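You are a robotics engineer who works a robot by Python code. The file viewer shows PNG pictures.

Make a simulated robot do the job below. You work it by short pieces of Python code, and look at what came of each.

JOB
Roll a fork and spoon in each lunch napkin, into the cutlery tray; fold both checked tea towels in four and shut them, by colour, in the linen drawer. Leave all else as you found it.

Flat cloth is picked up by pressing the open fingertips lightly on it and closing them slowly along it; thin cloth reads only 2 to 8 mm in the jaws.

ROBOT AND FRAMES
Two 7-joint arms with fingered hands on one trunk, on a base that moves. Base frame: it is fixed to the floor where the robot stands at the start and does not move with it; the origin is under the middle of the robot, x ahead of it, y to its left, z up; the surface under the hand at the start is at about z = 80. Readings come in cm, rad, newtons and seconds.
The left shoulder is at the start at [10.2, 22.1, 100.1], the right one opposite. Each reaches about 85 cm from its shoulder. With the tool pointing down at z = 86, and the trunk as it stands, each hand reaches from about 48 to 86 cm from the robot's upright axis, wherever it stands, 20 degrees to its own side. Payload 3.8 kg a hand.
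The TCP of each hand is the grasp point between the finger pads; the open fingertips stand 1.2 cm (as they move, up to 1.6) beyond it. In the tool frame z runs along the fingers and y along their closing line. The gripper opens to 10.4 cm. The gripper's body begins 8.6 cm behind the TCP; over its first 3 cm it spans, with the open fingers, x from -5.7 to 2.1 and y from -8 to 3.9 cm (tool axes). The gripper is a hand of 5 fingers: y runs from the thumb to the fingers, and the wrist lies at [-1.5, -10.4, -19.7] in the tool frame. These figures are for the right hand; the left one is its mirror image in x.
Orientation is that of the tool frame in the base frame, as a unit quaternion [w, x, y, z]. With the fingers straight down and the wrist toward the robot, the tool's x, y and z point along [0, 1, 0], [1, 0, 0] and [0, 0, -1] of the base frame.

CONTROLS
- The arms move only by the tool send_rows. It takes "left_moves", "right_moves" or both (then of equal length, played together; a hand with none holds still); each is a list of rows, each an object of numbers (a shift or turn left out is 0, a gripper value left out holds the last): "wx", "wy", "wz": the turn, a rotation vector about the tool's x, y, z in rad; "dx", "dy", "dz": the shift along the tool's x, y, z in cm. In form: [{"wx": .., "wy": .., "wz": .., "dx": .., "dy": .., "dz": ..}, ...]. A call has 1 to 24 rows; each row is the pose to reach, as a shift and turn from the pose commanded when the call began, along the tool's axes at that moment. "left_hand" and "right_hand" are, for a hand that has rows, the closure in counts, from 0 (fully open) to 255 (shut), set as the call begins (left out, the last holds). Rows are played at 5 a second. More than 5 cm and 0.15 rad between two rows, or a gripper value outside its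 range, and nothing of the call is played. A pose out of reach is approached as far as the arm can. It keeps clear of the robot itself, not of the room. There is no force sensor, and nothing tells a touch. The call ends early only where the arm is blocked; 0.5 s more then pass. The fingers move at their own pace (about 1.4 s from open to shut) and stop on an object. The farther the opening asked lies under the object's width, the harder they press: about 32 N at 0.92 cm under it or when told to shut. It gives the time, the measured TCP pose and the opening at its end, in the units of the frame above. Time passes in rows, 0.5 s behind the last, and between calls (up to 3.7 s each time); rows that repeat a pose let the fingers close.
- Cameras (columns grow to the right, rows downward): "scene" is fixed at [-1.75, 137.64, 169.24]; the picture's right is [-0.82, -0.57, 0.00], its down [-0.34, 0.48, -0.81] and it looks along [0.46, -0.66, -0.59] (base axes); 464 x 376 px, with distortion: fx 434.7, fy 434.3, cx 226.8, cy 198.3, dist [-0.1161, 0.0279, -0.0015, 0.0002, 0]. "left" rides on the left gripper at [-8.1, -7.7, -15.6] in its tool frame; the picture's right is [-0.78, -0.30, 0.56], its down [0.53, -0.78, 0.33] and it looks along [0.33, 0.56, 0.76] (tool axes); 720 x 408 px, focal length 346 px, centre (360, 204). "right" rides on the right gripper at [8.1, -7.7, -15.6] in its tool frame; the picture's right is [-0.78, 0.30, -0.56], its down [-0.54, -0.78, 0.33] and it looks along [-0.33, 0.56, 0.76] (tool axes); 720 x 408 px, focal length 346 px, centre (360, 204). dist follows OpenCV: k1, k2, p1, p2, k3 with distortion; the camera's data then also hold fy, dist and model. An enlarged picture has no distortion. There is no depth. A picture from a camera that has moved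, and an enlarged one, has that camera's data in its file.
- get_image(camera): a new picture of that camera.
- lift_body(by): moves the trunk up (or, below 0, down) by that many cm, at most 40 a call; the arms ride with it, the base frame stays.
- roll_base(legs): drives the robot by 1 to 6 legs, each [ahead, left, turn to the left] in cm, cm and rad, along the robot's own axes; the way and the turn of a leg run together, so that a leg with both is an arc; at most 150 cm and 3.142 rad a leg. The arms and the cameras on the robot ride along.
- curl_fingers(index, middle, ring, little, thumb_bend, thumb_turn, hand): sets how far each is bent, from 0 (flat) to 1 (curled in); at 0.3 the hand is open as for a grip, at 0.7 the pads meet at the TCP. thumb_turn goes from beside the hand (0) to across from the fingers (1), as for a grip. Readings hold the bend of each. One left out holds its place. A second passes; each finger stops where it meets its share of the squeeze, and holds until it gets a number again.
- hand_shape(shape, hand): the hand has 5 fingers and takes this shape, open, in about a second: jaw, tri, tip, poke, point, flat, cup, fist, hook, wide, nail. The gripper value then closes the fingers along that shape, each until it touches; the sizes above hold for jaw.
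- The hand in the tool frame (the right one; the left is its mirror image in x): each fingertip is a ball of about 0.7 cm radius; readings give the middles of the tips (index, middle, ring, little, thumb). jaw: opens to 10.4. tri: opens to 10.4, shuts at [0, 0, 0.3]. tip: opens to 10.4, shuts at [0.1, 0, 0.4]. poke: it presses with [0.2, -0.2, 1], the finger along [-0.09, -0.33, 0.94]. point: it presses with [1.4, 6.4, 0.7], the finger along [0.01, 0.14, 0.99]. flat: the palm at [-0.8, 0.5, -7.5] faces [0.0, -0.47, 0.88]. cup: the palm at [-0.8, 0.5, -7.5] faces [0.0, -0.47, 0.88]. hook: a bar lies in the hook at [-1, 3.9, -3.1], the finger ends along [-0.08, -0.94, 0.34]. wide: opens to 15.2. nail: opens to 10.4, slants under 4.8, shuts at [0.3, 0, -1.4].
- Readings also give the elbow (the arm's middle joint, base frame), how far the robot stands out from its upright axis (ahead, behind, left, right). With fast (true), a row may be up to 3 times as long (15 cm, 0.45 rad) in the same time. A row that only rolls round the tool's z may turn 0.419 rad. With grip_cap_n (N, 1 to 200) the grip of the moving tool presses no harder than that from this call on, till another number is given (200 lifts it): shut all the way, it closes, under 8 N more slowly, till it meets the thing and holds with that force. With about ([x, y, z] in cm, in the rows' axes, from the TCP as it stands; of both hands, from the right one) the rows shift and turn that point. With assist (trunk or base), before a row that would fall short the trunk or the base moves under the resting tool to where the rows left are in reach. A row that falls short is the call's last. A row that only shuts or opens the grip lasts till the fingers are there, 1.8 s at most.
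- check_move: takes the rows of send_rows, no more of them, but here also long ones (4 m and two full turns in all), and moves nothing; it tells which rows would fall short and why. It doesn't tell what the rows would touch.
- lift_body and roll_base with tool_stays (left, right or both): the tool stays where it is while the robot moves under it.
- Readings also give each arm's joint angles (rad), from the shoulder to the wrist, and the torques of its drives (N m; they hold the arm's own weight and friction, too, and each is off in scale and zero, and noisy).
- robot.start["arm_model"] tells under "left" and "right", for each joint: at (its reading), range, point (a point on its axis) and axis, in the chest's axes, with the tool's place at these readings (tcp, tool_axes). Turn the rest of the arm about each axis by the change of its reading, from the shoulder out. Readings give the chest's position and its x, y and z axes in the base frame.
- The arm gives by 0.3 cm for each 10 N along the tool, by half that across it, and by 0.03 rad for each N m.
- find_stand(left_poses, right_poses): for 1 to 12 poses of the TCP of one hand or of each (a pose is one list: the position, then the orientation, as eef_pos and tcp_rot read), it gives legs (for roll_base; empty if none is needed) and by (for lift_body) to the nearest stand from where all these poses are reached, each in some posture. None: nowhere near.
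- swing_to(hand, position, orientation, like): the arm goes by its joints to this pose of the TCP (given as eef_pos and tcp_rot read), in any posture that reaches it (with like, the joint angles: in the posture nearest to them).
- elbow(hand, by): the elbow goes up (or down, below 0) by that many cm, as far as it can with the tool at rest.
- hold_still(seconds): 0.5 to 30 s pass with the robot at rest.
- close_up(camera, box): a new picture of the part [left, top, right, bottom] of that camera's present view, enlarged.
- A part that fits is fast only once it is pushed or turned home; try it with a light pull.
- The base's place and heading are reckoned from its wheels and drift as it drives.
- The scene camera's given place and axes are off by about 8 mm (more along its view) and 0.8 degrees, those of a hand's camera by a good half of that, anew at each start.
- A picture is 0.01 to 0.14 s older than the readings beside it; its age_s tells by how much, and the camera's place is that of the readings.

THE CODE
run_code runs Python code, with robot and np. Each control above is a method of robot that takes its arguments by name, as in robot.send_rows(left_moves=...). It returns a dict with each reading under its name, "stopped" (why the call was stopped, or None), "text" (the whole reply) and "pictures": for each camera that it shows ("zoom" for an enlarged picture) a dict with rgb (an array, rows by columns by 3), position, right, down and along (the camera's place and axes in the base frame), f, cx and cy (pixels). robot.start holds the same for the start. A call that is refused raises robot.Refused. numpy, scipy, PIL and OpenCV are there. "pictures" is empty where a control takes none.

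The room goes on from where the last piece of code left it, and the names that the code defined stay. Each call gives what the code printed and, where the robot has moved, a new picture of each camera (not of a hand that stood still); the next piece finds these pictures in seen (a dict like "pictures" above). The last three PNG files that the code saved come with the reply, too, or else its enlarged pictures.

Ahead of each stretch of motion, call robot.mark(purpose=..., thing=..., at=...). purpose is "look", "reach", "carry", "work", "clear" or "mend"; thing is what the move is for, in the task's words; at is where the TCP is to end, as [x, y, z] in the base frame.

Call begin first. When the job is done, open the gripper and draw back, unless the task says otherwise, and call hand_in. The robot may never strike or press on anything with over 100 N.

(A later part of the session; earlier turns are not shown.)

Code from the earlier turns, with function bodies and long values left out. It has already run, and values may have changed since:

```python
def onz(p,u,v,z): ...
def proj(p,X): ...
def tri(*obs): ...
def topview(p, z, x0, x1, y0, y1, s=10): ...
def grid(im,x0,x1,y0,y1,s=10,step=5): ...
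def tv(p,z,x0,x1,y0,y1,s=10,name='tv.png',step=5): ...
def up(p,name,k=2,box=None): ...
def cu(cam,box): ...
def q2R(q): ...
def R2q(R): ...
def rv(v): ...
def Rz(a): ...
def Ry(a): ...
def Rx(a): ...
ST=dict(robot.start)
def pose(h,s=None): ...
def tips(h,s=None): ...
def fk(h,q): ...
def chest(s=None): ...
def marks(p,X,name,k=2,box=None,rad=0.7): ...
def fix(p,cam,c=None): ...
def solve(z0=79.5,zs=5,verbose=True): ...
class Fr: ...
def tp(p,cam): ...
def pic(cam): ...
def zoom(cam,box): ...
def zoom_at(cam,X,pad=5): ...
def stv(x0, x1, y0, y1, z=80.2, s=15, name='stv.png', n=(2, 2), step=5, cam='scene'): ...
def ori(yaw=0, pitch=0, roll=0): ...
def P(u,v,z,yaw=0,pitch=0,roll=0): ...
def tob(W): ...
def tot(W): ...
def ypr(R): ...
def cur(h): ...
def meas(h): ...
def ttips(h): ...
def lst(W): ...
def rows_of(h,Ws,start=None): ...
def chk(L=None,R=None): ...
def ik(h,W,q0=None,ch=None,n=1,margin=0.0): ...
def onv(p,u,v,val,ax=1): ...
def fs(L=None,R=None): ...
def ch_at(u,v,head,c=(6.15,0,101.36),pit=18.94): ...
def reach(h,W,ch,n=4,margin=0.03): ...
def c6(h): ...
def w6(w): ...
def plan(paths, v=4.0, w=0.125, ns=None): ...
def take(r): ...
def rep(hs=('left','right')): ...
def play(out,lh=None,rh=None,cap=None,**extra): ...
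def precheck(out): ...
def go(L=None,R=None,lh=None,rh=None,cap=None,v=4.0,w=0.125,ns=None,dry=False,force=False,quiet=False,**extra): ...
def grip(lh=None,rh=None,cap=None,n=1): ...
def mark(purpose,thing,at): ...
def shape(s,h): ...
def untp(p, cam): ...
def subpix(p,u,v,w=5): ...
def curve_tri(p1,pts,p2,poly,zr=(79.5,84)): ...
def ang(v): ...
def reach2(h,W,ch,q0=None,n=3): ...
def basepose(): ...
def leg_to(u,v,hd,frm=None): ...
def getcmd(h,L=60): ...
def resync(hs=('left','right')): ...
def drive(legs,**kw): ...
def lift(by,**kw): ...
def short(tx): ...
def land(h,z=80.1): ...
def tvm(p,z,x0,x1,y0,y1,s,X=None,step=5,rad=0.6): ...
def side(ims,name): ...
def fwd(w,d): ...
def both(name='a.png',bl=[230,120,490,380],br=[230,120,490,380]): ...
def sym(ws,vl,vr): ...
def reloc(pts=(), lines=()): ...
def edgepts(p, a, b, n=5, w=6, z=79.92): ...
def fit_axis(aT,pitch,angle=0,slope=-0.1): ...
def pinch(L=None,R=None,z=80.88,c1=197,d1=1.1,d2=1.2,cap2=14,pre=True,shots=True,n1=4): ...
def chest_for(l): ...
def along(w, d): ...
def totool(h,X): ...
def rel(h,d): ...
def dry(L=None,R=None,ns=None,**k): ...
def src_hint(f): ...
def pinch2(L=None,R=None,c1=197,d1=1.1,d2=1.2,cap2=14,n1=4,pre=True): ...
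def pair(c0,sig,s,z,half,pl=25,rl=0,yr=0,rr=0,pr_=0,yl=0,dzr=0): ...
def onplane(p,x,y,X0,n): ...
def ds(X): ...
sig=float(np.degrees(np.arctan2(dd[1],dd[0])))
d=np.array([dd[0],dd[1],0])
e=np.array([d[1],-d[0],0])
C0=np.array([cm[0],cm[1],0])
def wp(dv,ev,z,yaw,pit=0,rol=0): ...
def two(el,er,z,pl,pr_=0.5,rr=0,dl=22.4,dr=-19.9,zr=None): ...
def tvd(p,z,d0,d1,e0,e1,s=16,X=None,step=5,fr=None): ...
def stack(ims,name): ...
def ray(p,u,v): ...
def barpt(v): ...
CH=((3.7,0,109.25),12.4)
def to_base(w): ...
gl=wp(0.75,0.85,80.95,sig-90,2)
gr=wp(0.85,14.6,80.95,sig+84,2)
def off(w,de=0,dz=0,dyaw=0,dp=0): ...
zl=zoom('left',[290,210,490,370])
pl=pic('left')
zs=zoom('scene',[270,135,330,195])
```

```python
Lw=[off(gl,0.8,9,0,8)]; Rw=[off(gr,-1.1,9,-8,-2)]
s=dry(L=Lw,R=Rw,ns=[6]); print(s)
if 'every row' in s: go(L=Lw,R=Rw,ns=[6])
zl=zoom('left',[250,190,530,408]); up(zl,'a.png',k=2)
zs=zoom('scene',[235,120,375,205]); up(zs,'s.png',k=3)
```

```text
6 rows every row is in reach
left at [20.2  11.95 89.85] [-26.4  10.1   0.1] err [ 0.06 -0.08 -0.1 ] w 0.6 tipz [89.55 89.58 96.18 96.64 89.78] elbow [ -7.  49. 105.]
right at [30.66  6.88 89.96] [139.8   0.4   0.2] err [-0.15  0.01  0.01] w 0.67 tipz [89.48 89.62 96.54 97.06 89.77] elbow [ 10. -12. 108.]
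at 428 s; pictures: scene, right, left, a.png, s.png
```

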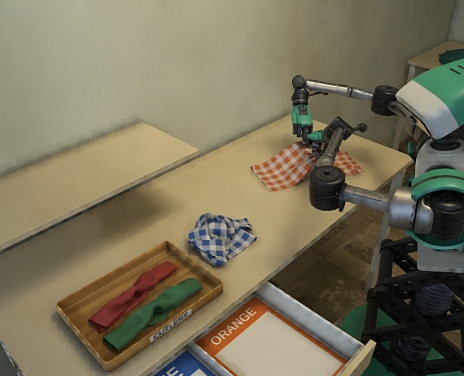

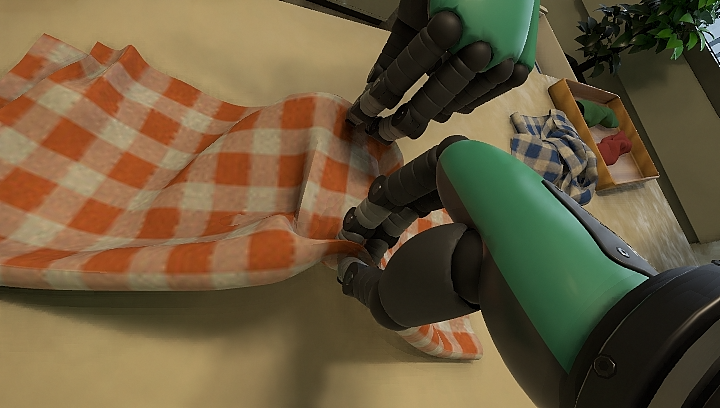

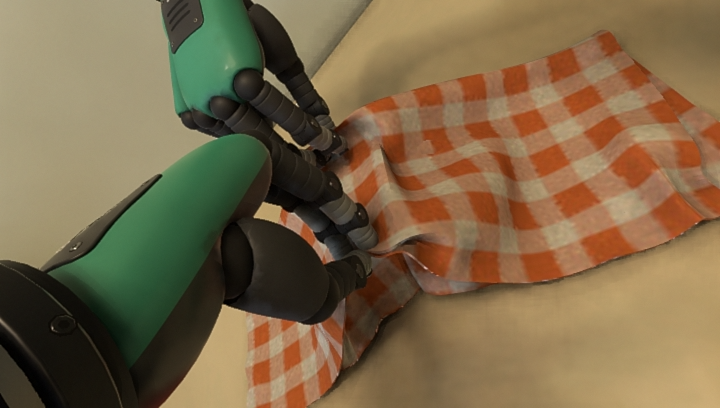

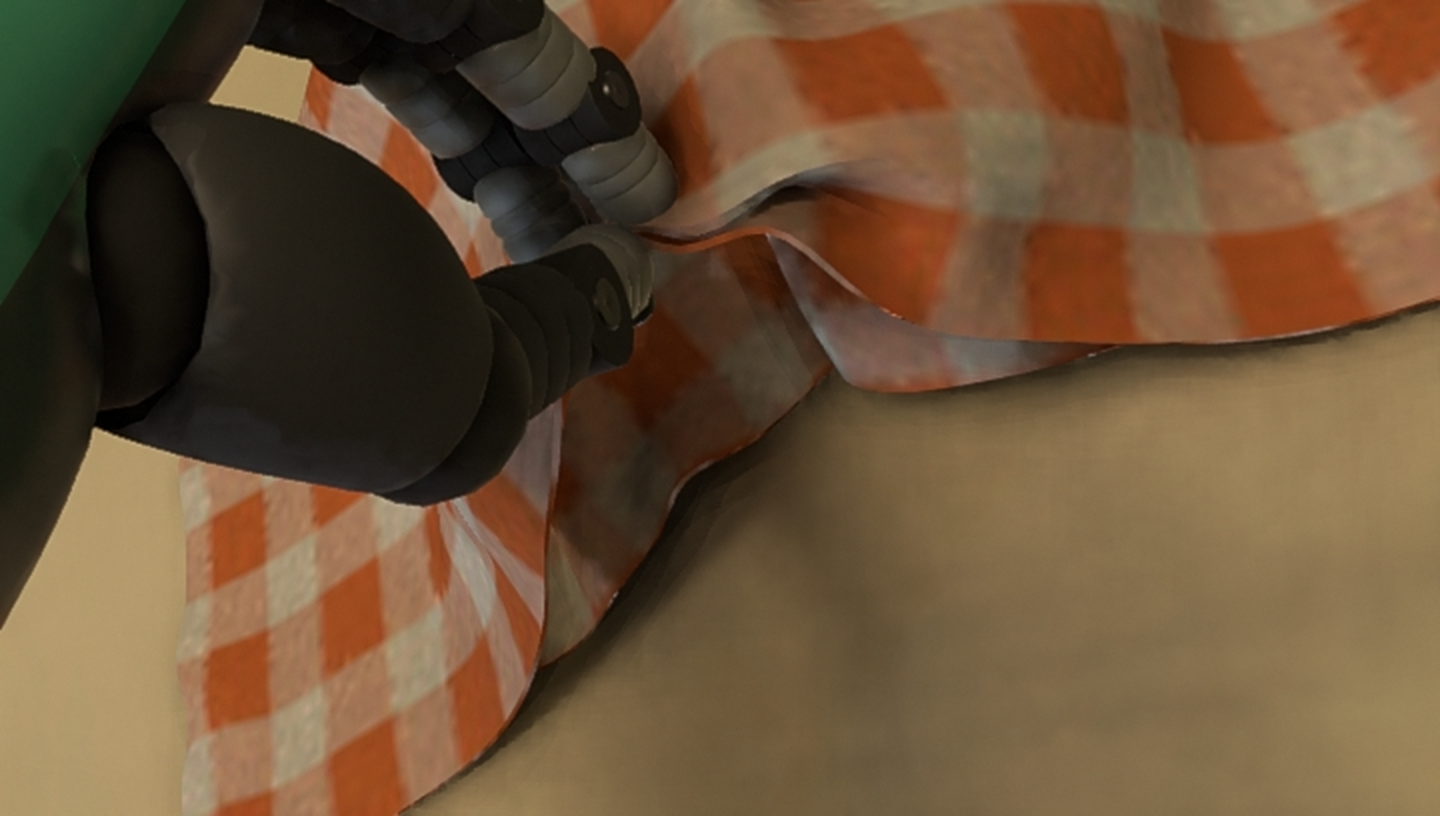

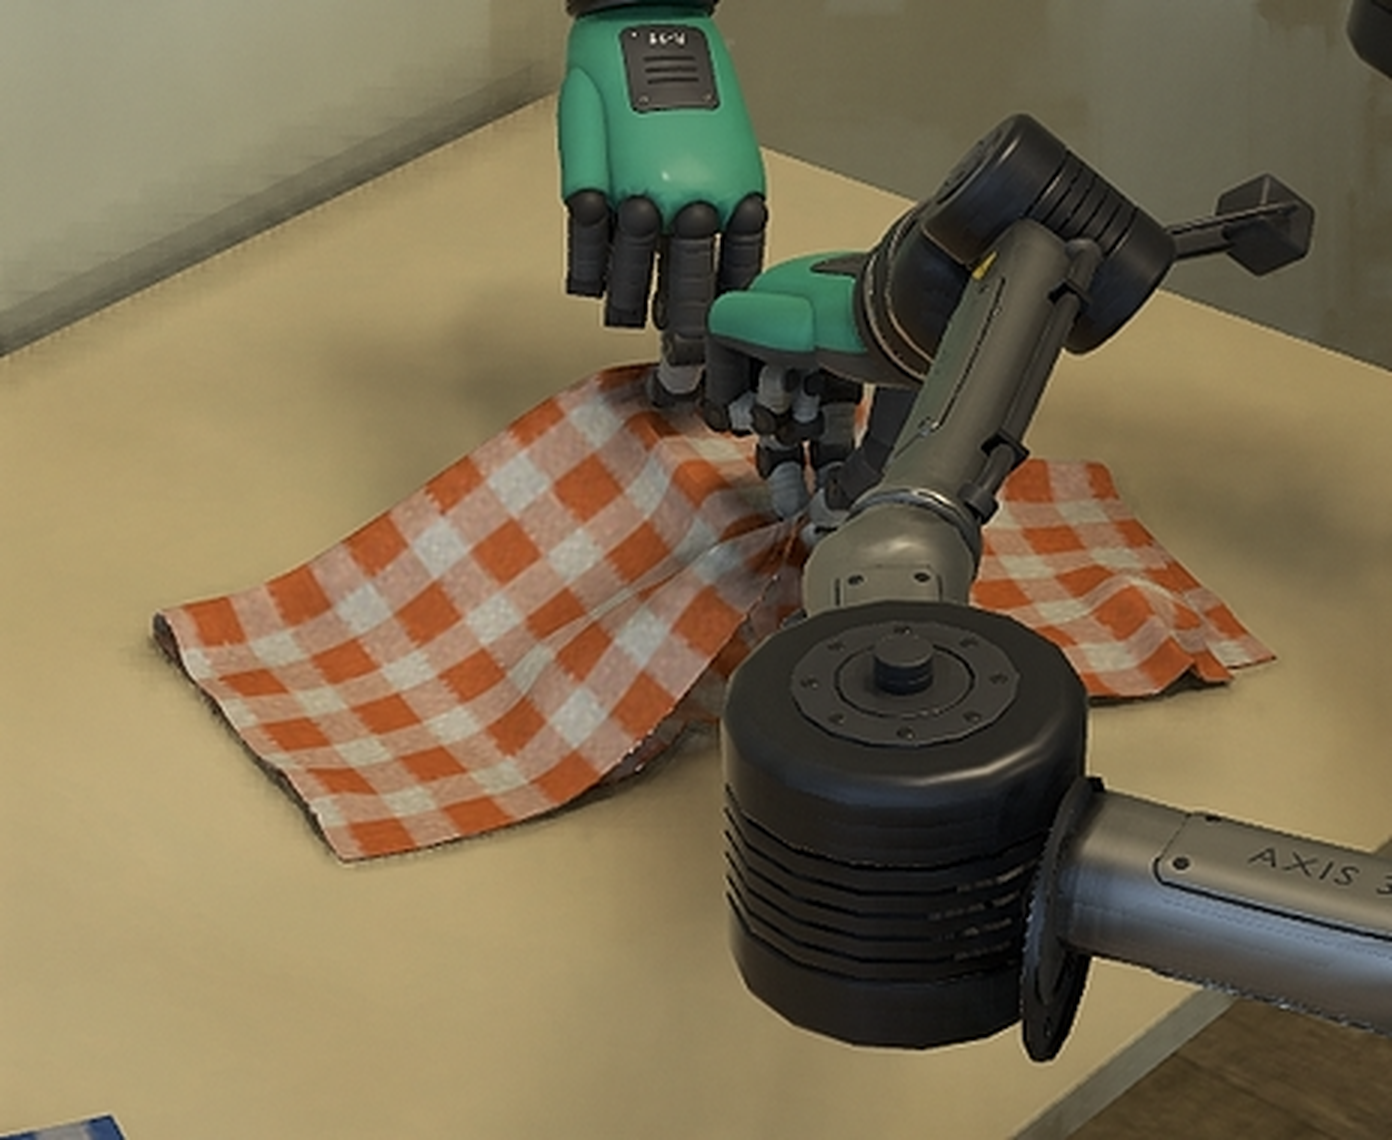

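```python
pl=pic('left')
tvd(pl,80.2,-16,16,-5,14,30,X=land('left')).save('t.png')
for x_,y_ in [(690,478),(760,437),(832,368),(620,590),(860,388)]:
    print(ds(onz(zl,x_/2,y_/2,80.2)),ds(onz(zl,x_/2,y_/2,81)))
print(ds(c6('left')[:3]),ds(c6('right')[:3]))
```

```text
[ 5.2  3.1 80.2] [ 4.8  2.7 81. ]
[ 3.4  3.2 80.2] [ 3.   2.8 81. ]
[ 1.3  3.8 80.2] [ 1.   3.4 81. ]
[ 7.6  1.6 80.2] [ 7.   1.2 81. ]
[ 0.9  3.1 80.2] [ 0.6  2.7 81. ]
[ 0.7  1.6 89.9] [ 0.8 13.5 89.9]
at 428 s; pictures: t.png
```

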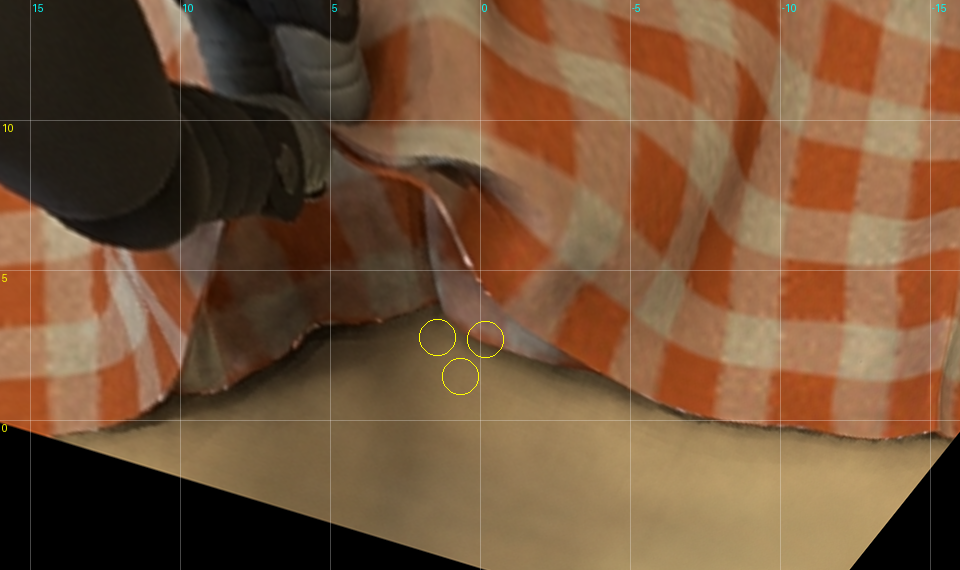

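```python
zs2=zoom('scene',[288,158,318,186]); up(zs2,'s.png',k=2)
Xs=[onz(zl,690/2,478/2,z) for z in (80.2,82,84,86)]+[onz(zl,620/2,590/2,z) for z in (80.2,82,84)]
marks(zs2,Xs,'s2.png',k=2,rad=0.2)
```

```text
at 428 s; pictures: s.png, s2.png
```

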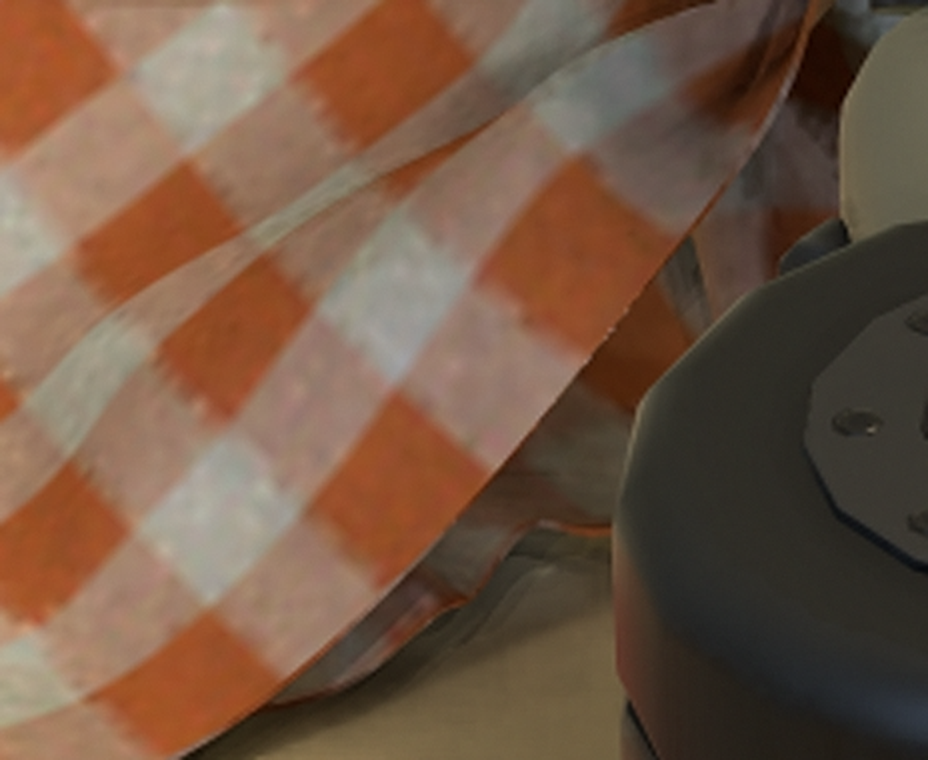

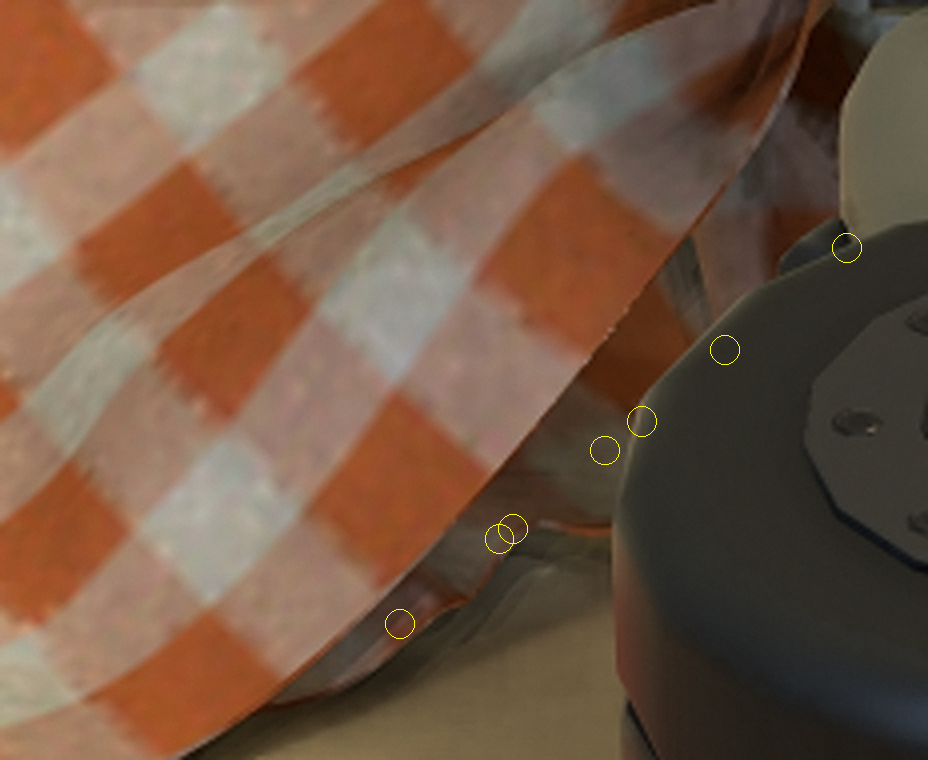

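```python
import inspect, time
print(ST.keys())
print(c6('left'),c6('right'))
both('a.png')
```

```text
dict_keys(['stopped', 'text', 't', 'left_eef_pos', 'left_tcp_rot', 'left_gripper_width', 'left_shape', 'left_bend', 'left_fingertips', 'left_joint angles', 'left_joint torques', 'left_elbow', 'right_eef_pos', 'right_tcp_rot', 'right_gripper_width', 'right_shape', 'right_bend', 'right_fingertips', 'right_joint angles', 'right_joint torques', 'right_elbow', 'trunk travel left (down, up)', 'robot x, y, heading', 'stands out', 'chest position', 'chest axes', 'pictures', 'arm_model', "right joints allow a turn about the tool's z of", "left joints allow a turn about the tool's z of", 'cut short'])
[ 20.14  12.03  89.95 -26.29  10.    -0.  ] [ 30.81   6.87  89.95 139.71  -0.     0.  ]
at 428 s; pictures: a.png
```

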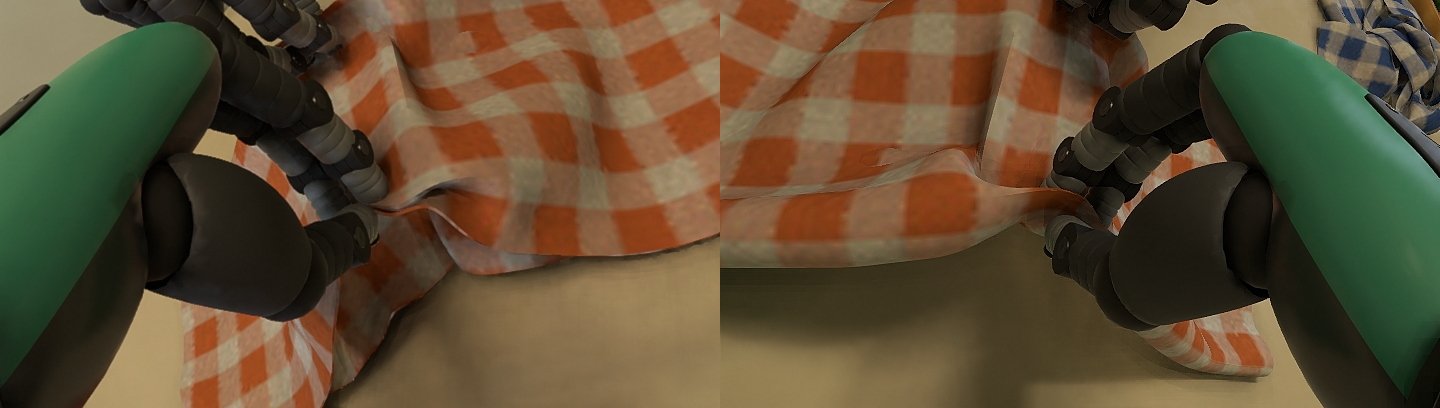

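```python
from PIL import Image
pl=pic('left'); pr=pic('right'); psn=pic('scene')
stack([Image.fromarray(pl['rgb']).resize((1080,612)),Image.fromarray(pr['rgb']).resize((1080,612))],'a.png')
print(proj(psn,[[25,10,85]]))
up(psn,'b.png',2)
z=zoom('scene',[210,110,360,230])
up(z,'c.png',2)
```

```text
[[310.61 160.36]]
at 428 s; pictures: a.png, b.png, c.png
```

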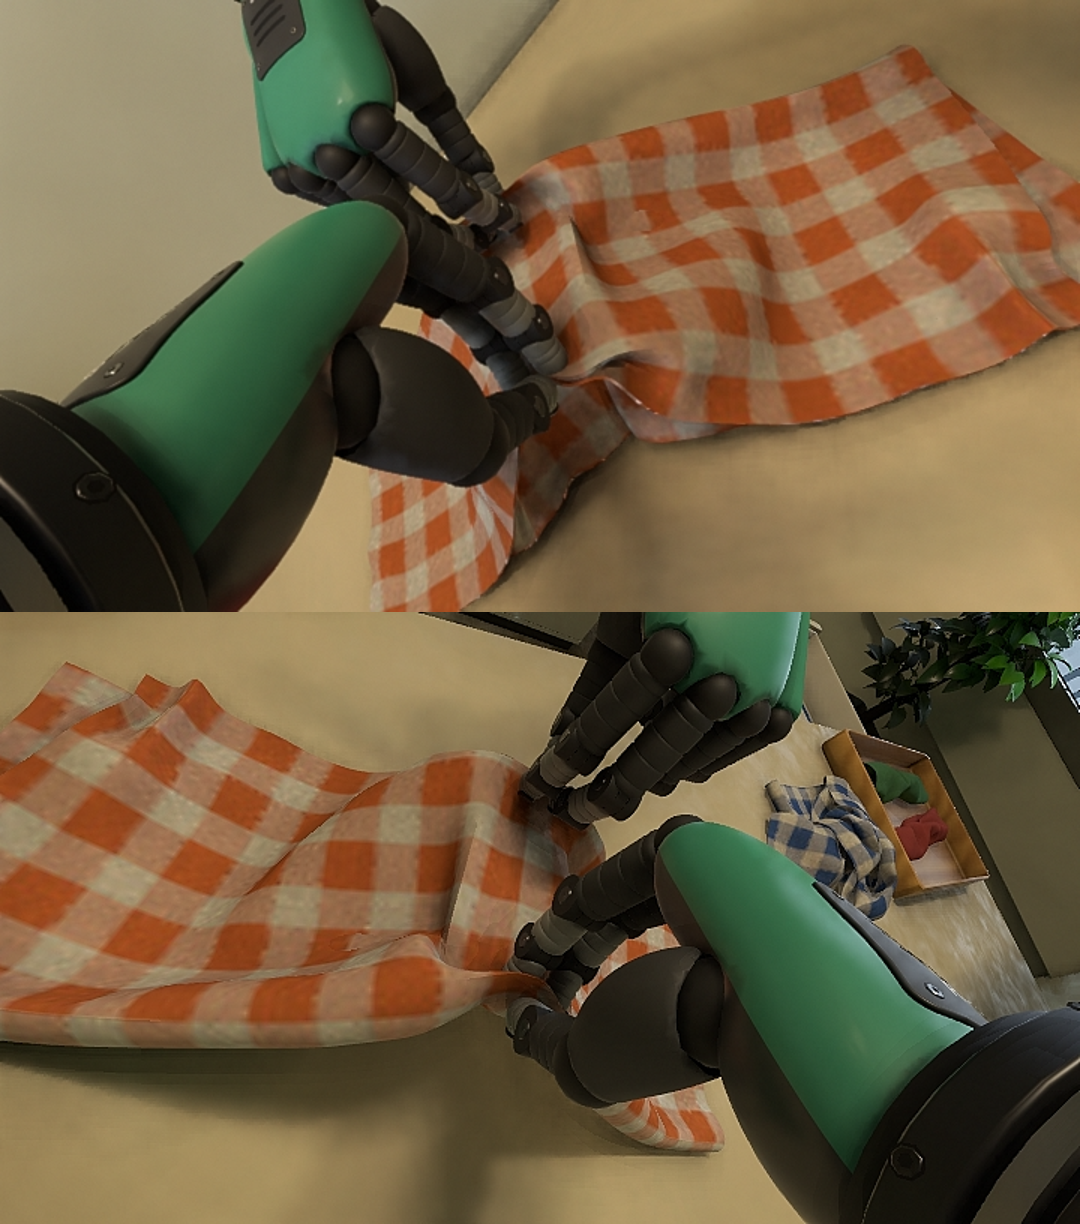

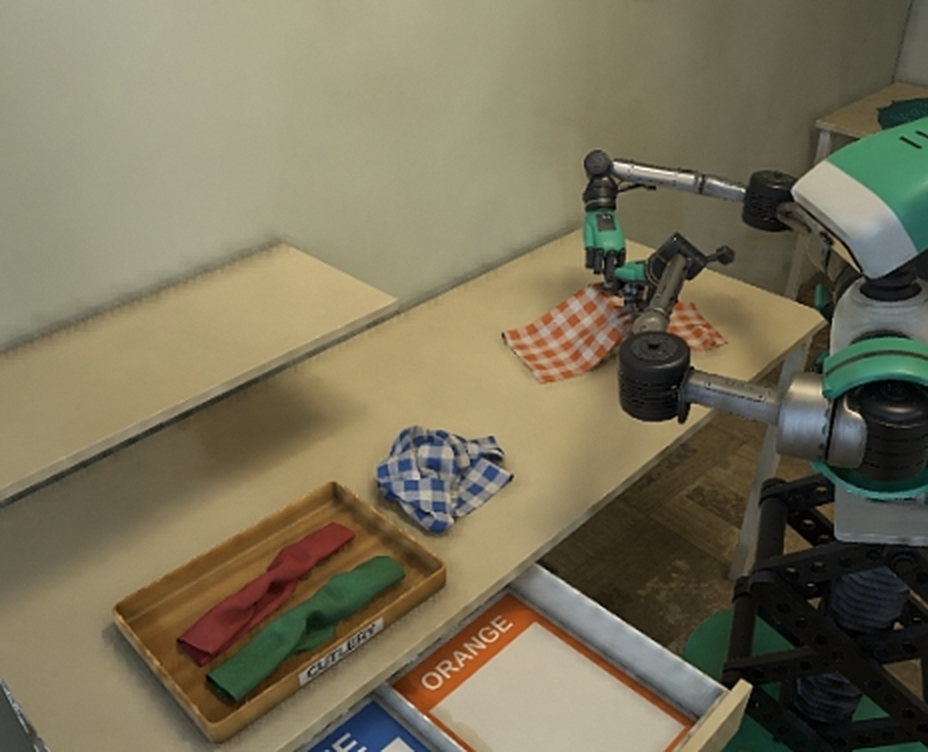

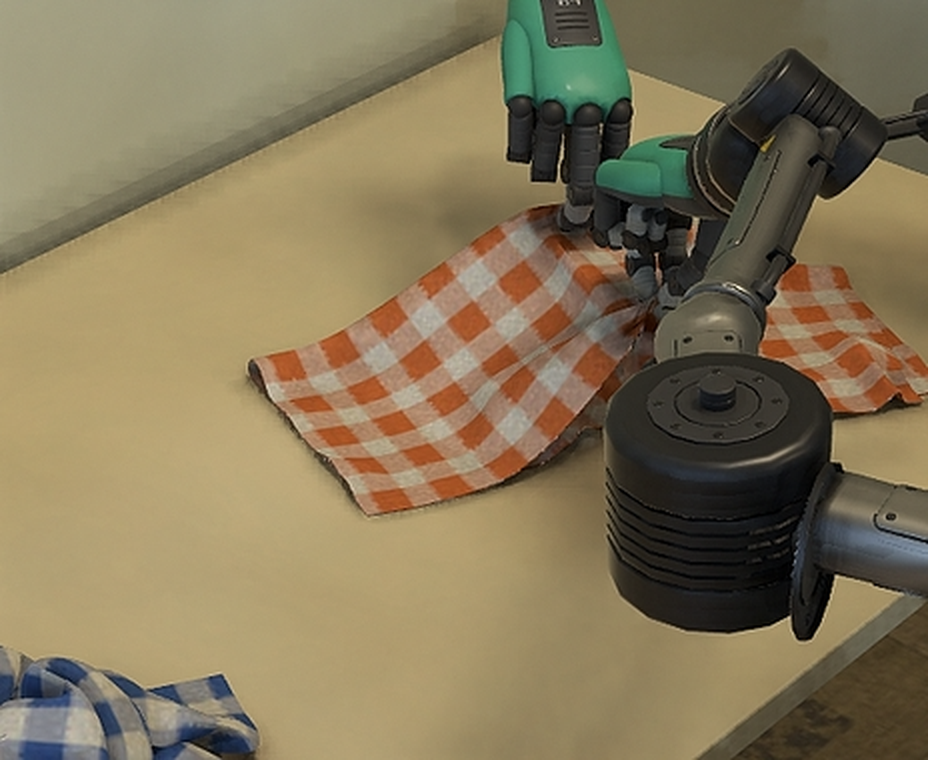

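```python
z=zoom('left',[240,180,600,408]); up(z,'a.png',2)
im=tvd(pl,80.2,-26,26,-6,20,24); im.save('b.png')
im=tvd(psn if False else zoom('scene',[230,120,380,240]),80.2,-30,30,-8,24,20); im.save('c.png')
print(C0,sig,d,e)
```

```text
[18.33 12.09  0.  ] 63.71157207411988 [0.44 0.9  0.  ] [ 0.9  -0.44  0.  ]
at 428 s; pictures: a.png, b.png, c.png
```

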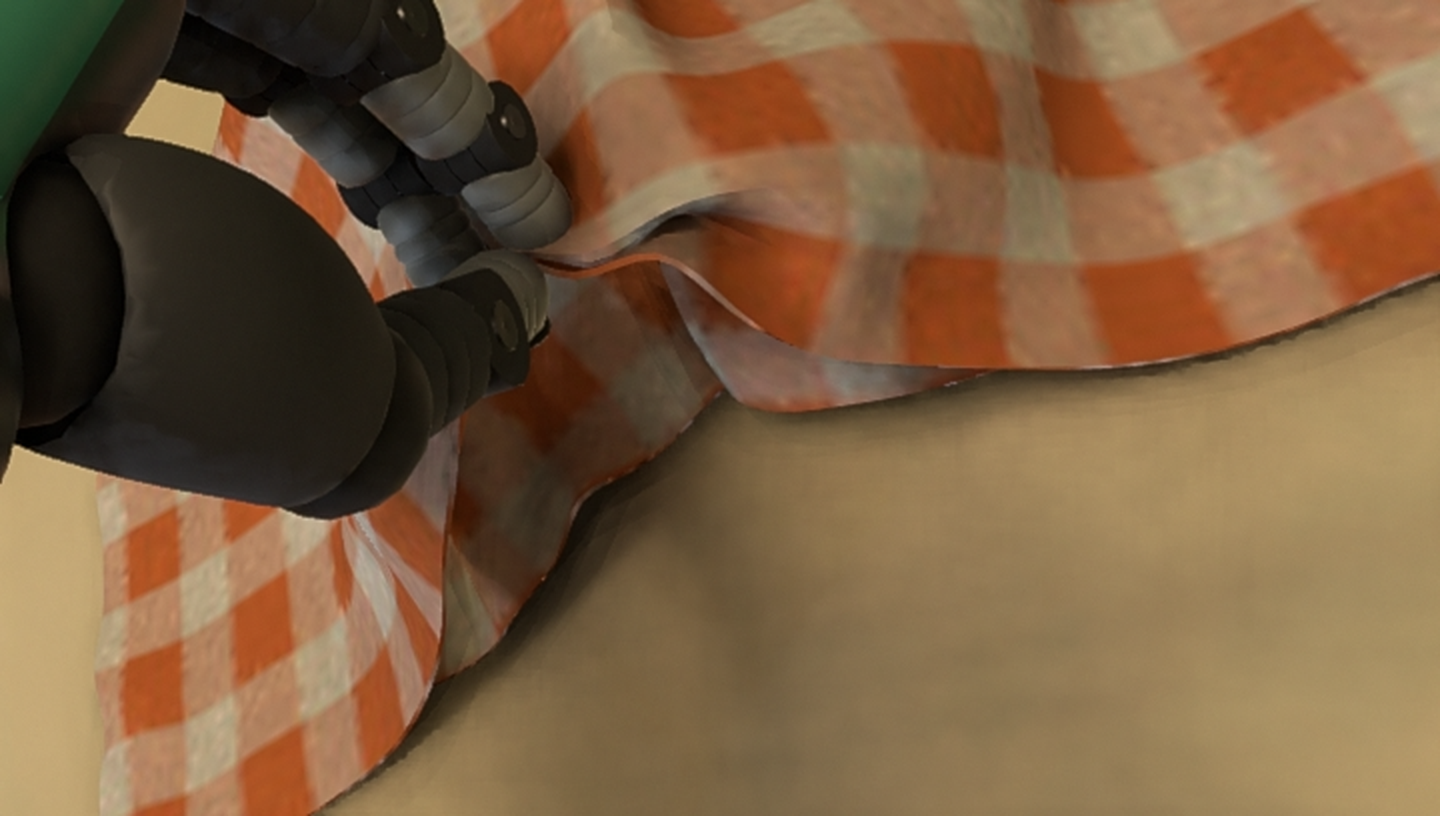

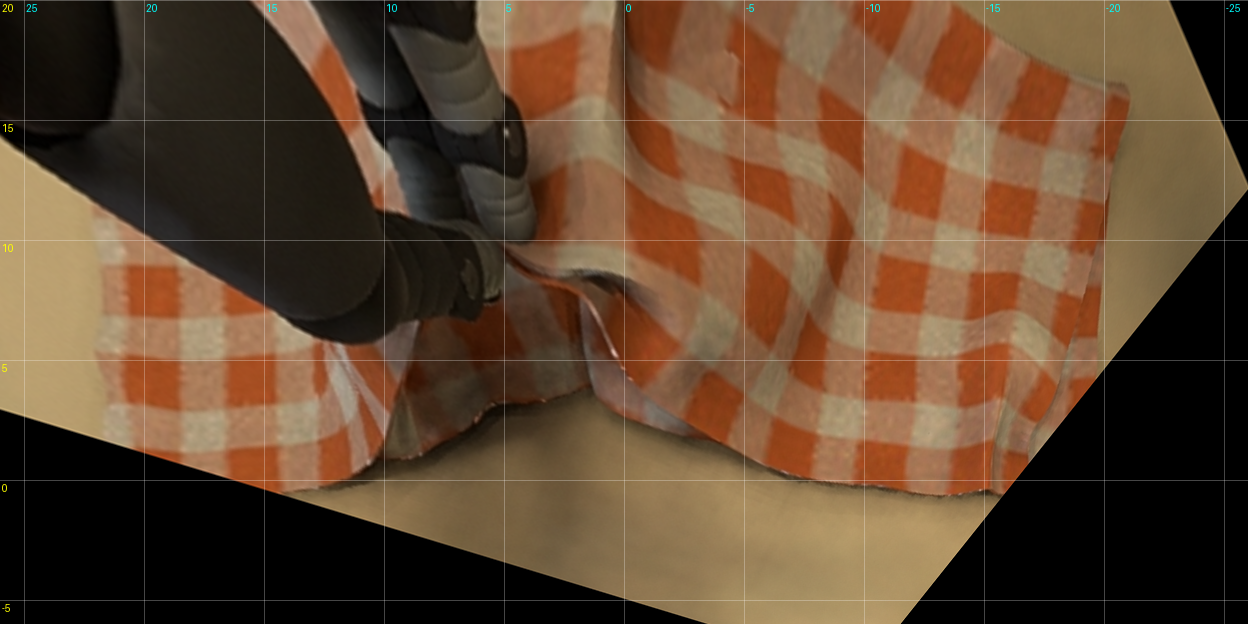

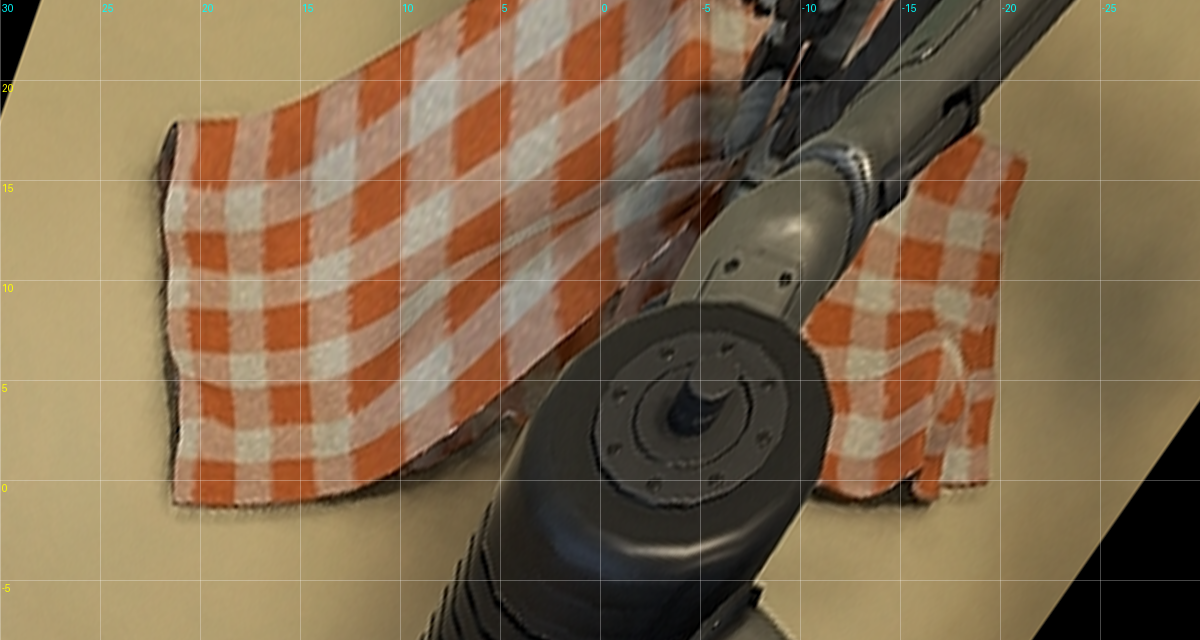

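```python
z1=zoom('left',[300,20,720,320]); 
import cv2
def bright(p,g=0.6):
    a=(np.clip(p['rgb']/255.,0,1)**g*255).astype(np.uint8); q=dict(p); q['rgb']=a; return q
up(bright(z1,0.8),'a.png',2)
z2=zoom('left',[320,230,500,380]); up(bright(z2,0.55),'b.png',2)
z3=zoom('scene',[265,155,325,200]); up(bright(z3,0.7),'c.png',2)
```

```text
at 428 s; pictures: a.png, b.png, c.png
```

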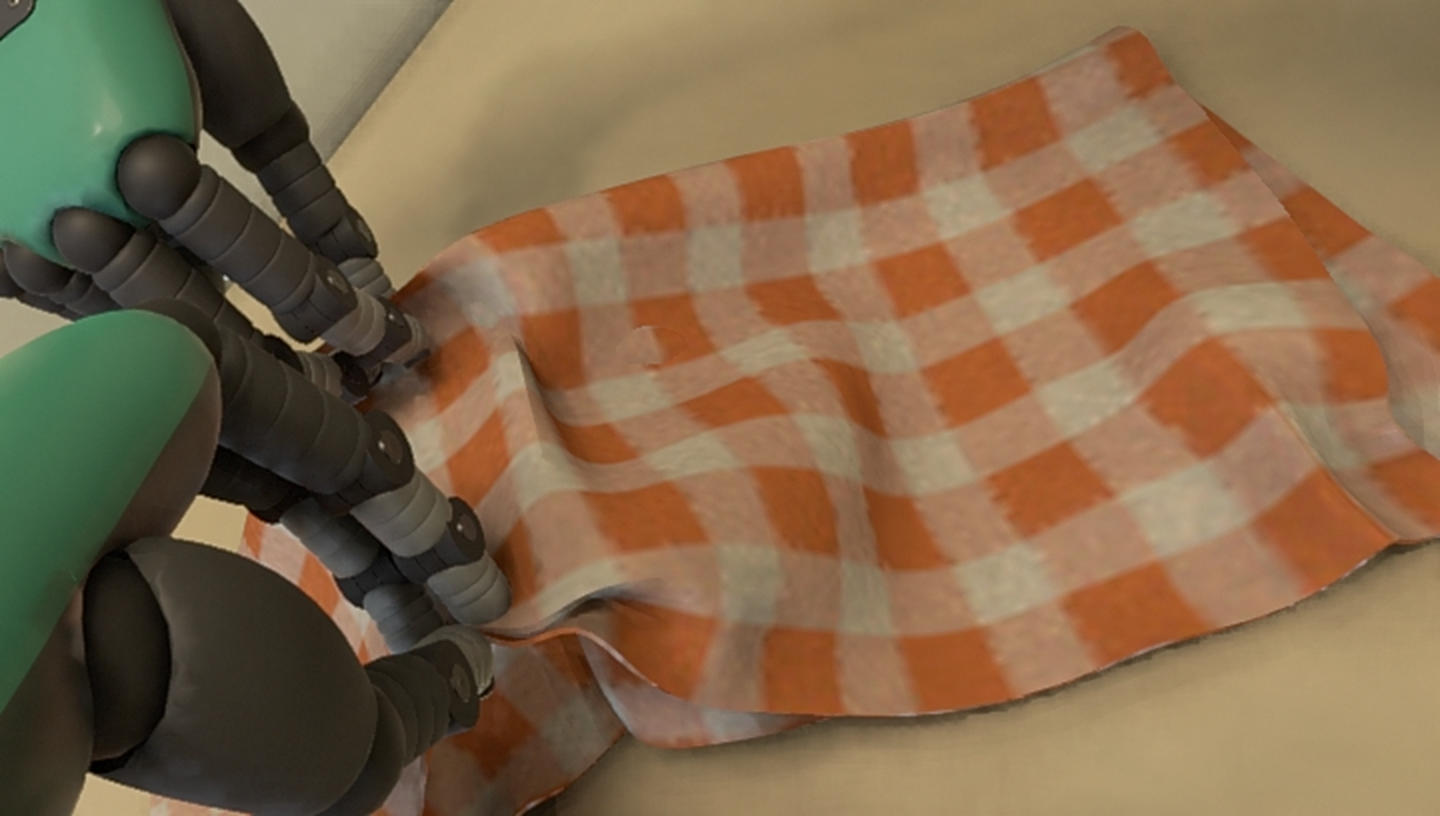

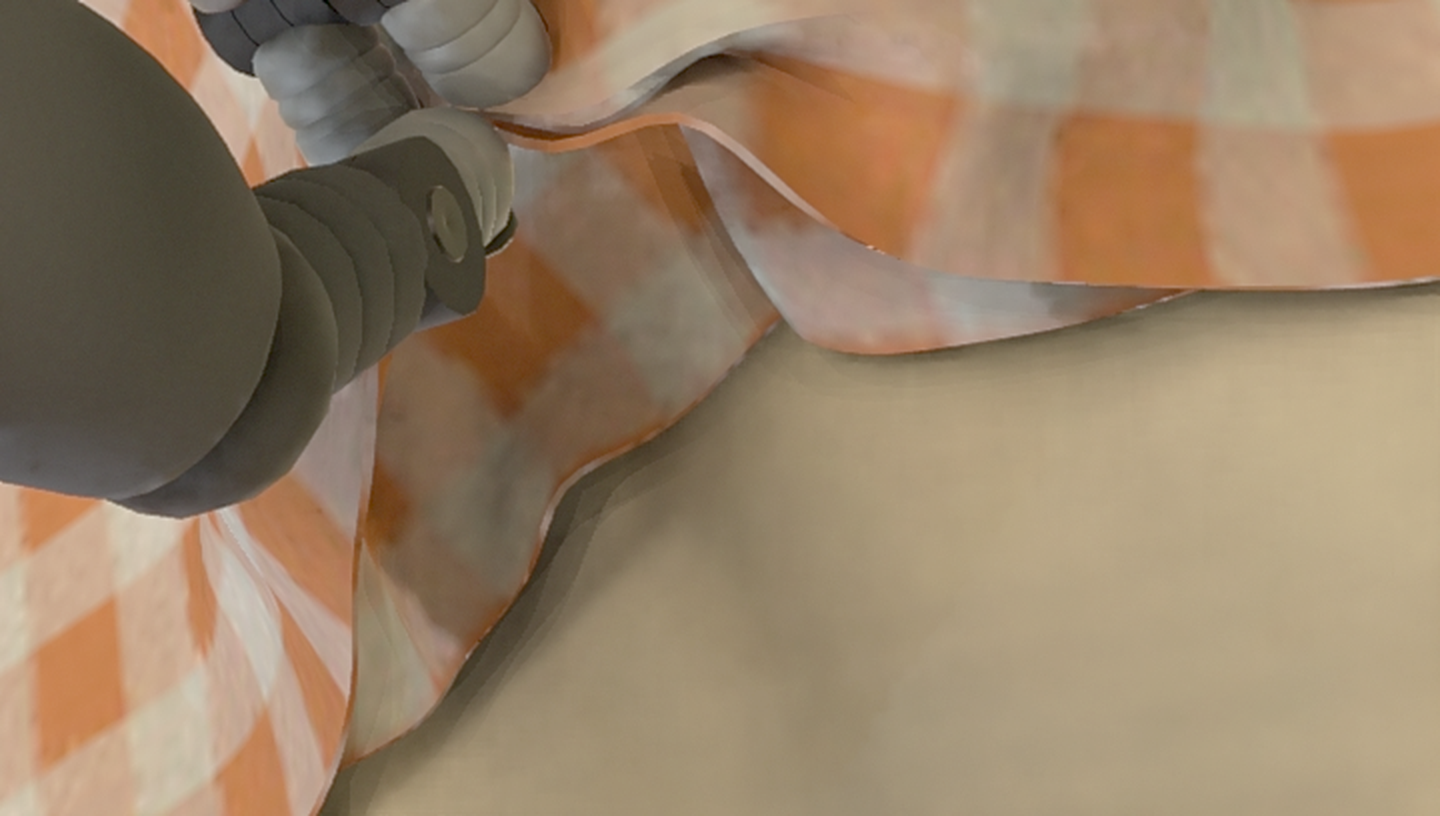

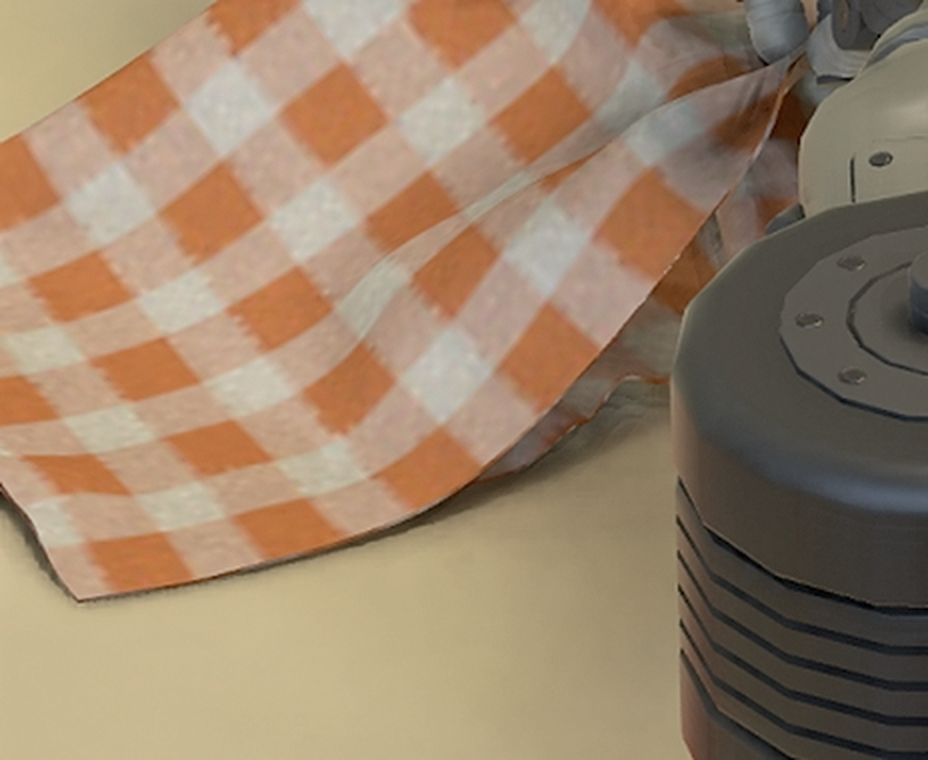

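```python
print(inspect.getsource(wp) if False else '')
print(wp(0.3,3.0,84.5,-26.3,10), ds(np.array([20.14,12.03,89.95])))
for zz in (81.5,82.5,83.5,84.5):
    X=onz(z2,800/2,340/2,zz); print(zz,ds(X), np.linalg.norm(X-np.array([30.81,6.87,89.3])))
for pit,rol in ((0,-15),(0,-8),(5,-15),(0,0)):
    s=dry(L=[wp(0.3,3.0,84.5,-26.3,10),wp(0.3,1.5,88.5,15,5,rol/2),wp(0.3,3.0,87,64,pit,rol),wp(0.3,4.5,81.3,64,pit,rol)])
    print(pit,rol,s[:400])
print(ST['left_joint angles'],ST['right_joint angles'])
print(ST['left_fingertips'])
```

```text
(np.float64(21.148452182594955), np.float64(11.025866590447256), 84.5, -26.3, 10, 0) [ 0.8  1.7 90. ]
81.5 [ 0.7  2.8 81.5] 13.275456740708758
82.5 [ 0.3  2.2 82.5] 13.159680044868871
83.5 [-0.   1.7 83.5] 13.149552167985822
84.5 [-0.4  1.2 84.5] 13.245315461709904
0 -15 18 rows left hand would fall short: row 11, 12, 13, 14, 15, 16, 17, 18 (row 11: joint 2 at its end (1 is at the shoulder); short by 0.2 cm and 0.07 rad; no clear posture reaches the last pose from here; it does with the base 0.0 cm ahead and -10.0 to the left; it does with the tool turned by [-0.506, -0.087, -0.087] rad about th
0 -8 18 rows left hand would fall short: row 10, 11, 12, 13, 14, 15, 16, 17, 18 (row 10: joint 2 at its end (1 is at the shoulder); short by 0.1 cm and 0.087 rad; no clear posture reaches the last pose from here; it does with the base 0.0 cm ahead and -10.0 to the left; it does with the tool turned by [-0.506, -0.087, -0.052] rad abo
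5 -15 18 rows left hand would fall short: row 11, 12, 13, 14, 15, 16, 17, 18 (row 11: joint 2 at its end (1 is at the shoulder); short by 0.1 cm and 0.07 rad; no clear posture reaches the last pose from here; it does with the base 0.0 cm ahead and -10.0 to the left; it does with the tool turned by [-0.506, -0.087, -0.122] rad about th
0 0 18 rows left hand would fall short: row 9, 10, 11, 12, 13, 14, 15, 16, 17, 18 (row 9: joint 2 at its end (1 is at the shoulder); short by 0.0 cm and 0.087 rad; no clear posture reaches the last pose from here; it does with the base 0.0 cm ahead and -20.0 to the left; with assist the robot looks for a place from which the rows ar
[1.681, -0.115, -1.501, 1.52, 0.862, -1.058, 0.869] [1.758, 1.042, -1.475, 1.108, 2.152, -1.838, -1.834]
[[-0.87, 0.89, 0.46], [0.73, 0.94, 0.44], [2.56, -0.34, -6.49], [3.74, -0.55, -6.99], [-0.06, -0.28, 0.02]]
at 428 s; pictures: scene
```

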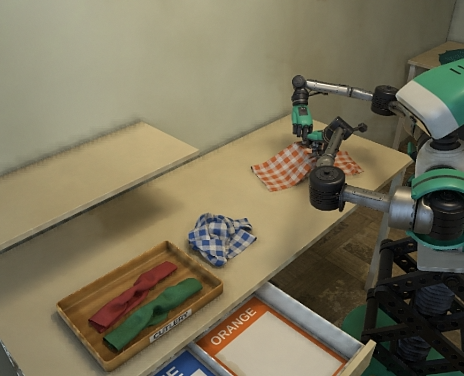

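```python
print(CH, basepose())
ch=ch_at(*basepose(),*CH)
for yaw in (25,35,45,55,64):
    print(yaw,[ (pit,rol,round(float(np.ravel(reach2('left',P(*wp(0.3,4.5,81.3,yaw,pit,rol)),ch)[0] if isinstance(reach2('left',P(*wp(0.3,4.5,81.3,yaw,pit,rol)),ch),tuple) else reach2('left',P(*wp(0.3,4.5,81.3,yaw,pit,rol)),ch))[0]),2)) for pit,rol in ((0,-10),(0,-25),(12,-20))])
```

```text
((3.7, 0, 109.25), 12.4) (np.float64(-32.06201178725125), np.float64(19.352379424876947), np.float64(25.085003798406067))
25 [(0, -10, 1.9), (0, -25, 0.0), (12, -20, 0.0)]
35 [(0, -10, 3.1), (0, -25, 0.0), (12, -20, 1.4)]
45 [(0, -10, 4.4), (0, -25, 1.4), (12, -20, 3.2)]
55 [(0, -10, 5.7), (0, -25, 3.0), (12, -20, 5.0)]
64 [(0, -10, 6.9), (0, -25, 4.4), (12, -20, 6.7)]
at 428 s; pictures: none, as the robot has not moved
```

```python
def r2(h,w,ch):
    r=reach2(h,P(*w),ch)
    return float(np.ravel(r[0] if isinstance(r,tuple) else r)[0])
t0=time.time()
wl=wp(0.3,4.5,81.3,62,0,-14); wr=tuple(c6('right'))
for (u,v,hd) in [(-32,9,25),(-32,4,25),(-32,-1,25),(-30,4,35),(-30,-4,35),(-32,9,15),(-32,4,15),(-36,4,25),(-36,9,20),(-34,12,10)]:
    ch=ch_at(u,v,hd,*CH)
    print((u,v,hd),round(r2('left',wl,ch),1),round(r2('left',wp(0.3,3.0,84.5,-26.3,10),ch),1),round(r2('right',wr,ch),1))
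print(time.time()-t0)
```

```text
(-32, 9, 25) 0.0 0.0 0.0
(-32, 4, 25) 0.0 0.0 0.0
(-32, -1, 25) 0.0 0.0 0.0
(-30, 4, 35) 0.3 0.0 0.0
(-30, -4, 35) 0.0 0.0 0.0
(-32, 9, 15) 0.0 0.0 0.0
(-32, 4, 15) 0.0 0.0 0.0
(-36, 4, 25) 0.0 0.0 0.0
(-36, 9, 20) 0.0 0.0 0.0
(-34, 12, 10) 0.0 0.0 0.6
14.904143810272217
at 428 s; pictures: none, as the robot has not moved
```

```python
mark('mend','orange tea towel',[20.1,12,90])
t0=time.time()
drive([leg_to(-32.5,7.5,23)],tool_stays='both')
print(time.time()-t0, basepose()); rep()
print(ST['text'][:300])
resync()
for pit,rol in ((0,-14),(0,-20)):
    s=dry(L=[wp(0.3,3.0,84.5,-26.3,10),wp(0.3,1.5,88.5,15,5,rol/2),wp(0.3,3.0,87,62,pit,rol),wp(0.3,4.5,81.3,62,pit,rol)])
    print(pit,rol,s[:400])
```

```text
stopped None base [-32.2    7.71  22.91] t 430.8
left at [20.25 12.12 90.03] [-26.2  10.2  -0.3] err [0.08 0.1  0.08] w 0.6 tipz [89.74 89.76 96.35 96.8  89.96] elbow [-10.  47. 105.]
right at [30.74  7.29 89.93] [140.2   0.    0.4] err [0.03 0.24 0.02] w 0.43 tipz [89.53 89.49 96.5  97.03 89.86] elbow [ 12. -15. 108.]
17.099855661392212 (np.float64(-32.19577235559736), np.float64(7.7072899829552695), np.float64(22.90776417690894))
left at [20.25 12.12 90.03] [-26.2  10.2  -0.3] err [0.08 0.1  0.08] w 0.6 tipz [89.74 89.76 96.35 96.8  89.96] elbow [-10.  47. 105.]
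right at [30.74  7.29 89.93] [140.2   0.    0.4] err [0.03 0.24 0.02] w 0.43 tipz [89.53 89.49 96.5  97.03 89.86] elbow [ 12. -15. 108.]
t: 430.8
left_eef_pos: [50.14, 3.57, 90.03]
left_tcp_rot: [0.08, 0.889, 0.45, 0.038]
left_gripper_width: 0.6
left_shape: tri
left_bend: [0.68, 0.68, 1.0, 1.0, 0.68, 1.0]
left_fingertips: [[-0.87, 0.89, 0.46], [0.73, 0.94, 0.44], [2.56, -0.34, -6.49], [3.74, -0.55, -6.99], [-0.06, -0.28, 0.02]]
left_
0 -14 18 rows every row is in reach
0 -20 18 rows every row is in reach
at 431 s; pictures: scene
```

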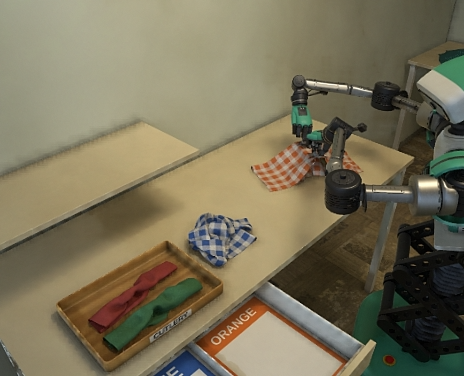

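```python
z3=zoom('scene',[280,150,335,195]); up(bright(z3,0.7),'c.png',2)
z2=zoom('left',[320,230,500,380]); up(bright(z2,0.55),'b.png',2)
```

```text
at 431 s; pictures: c.png, b.png
```

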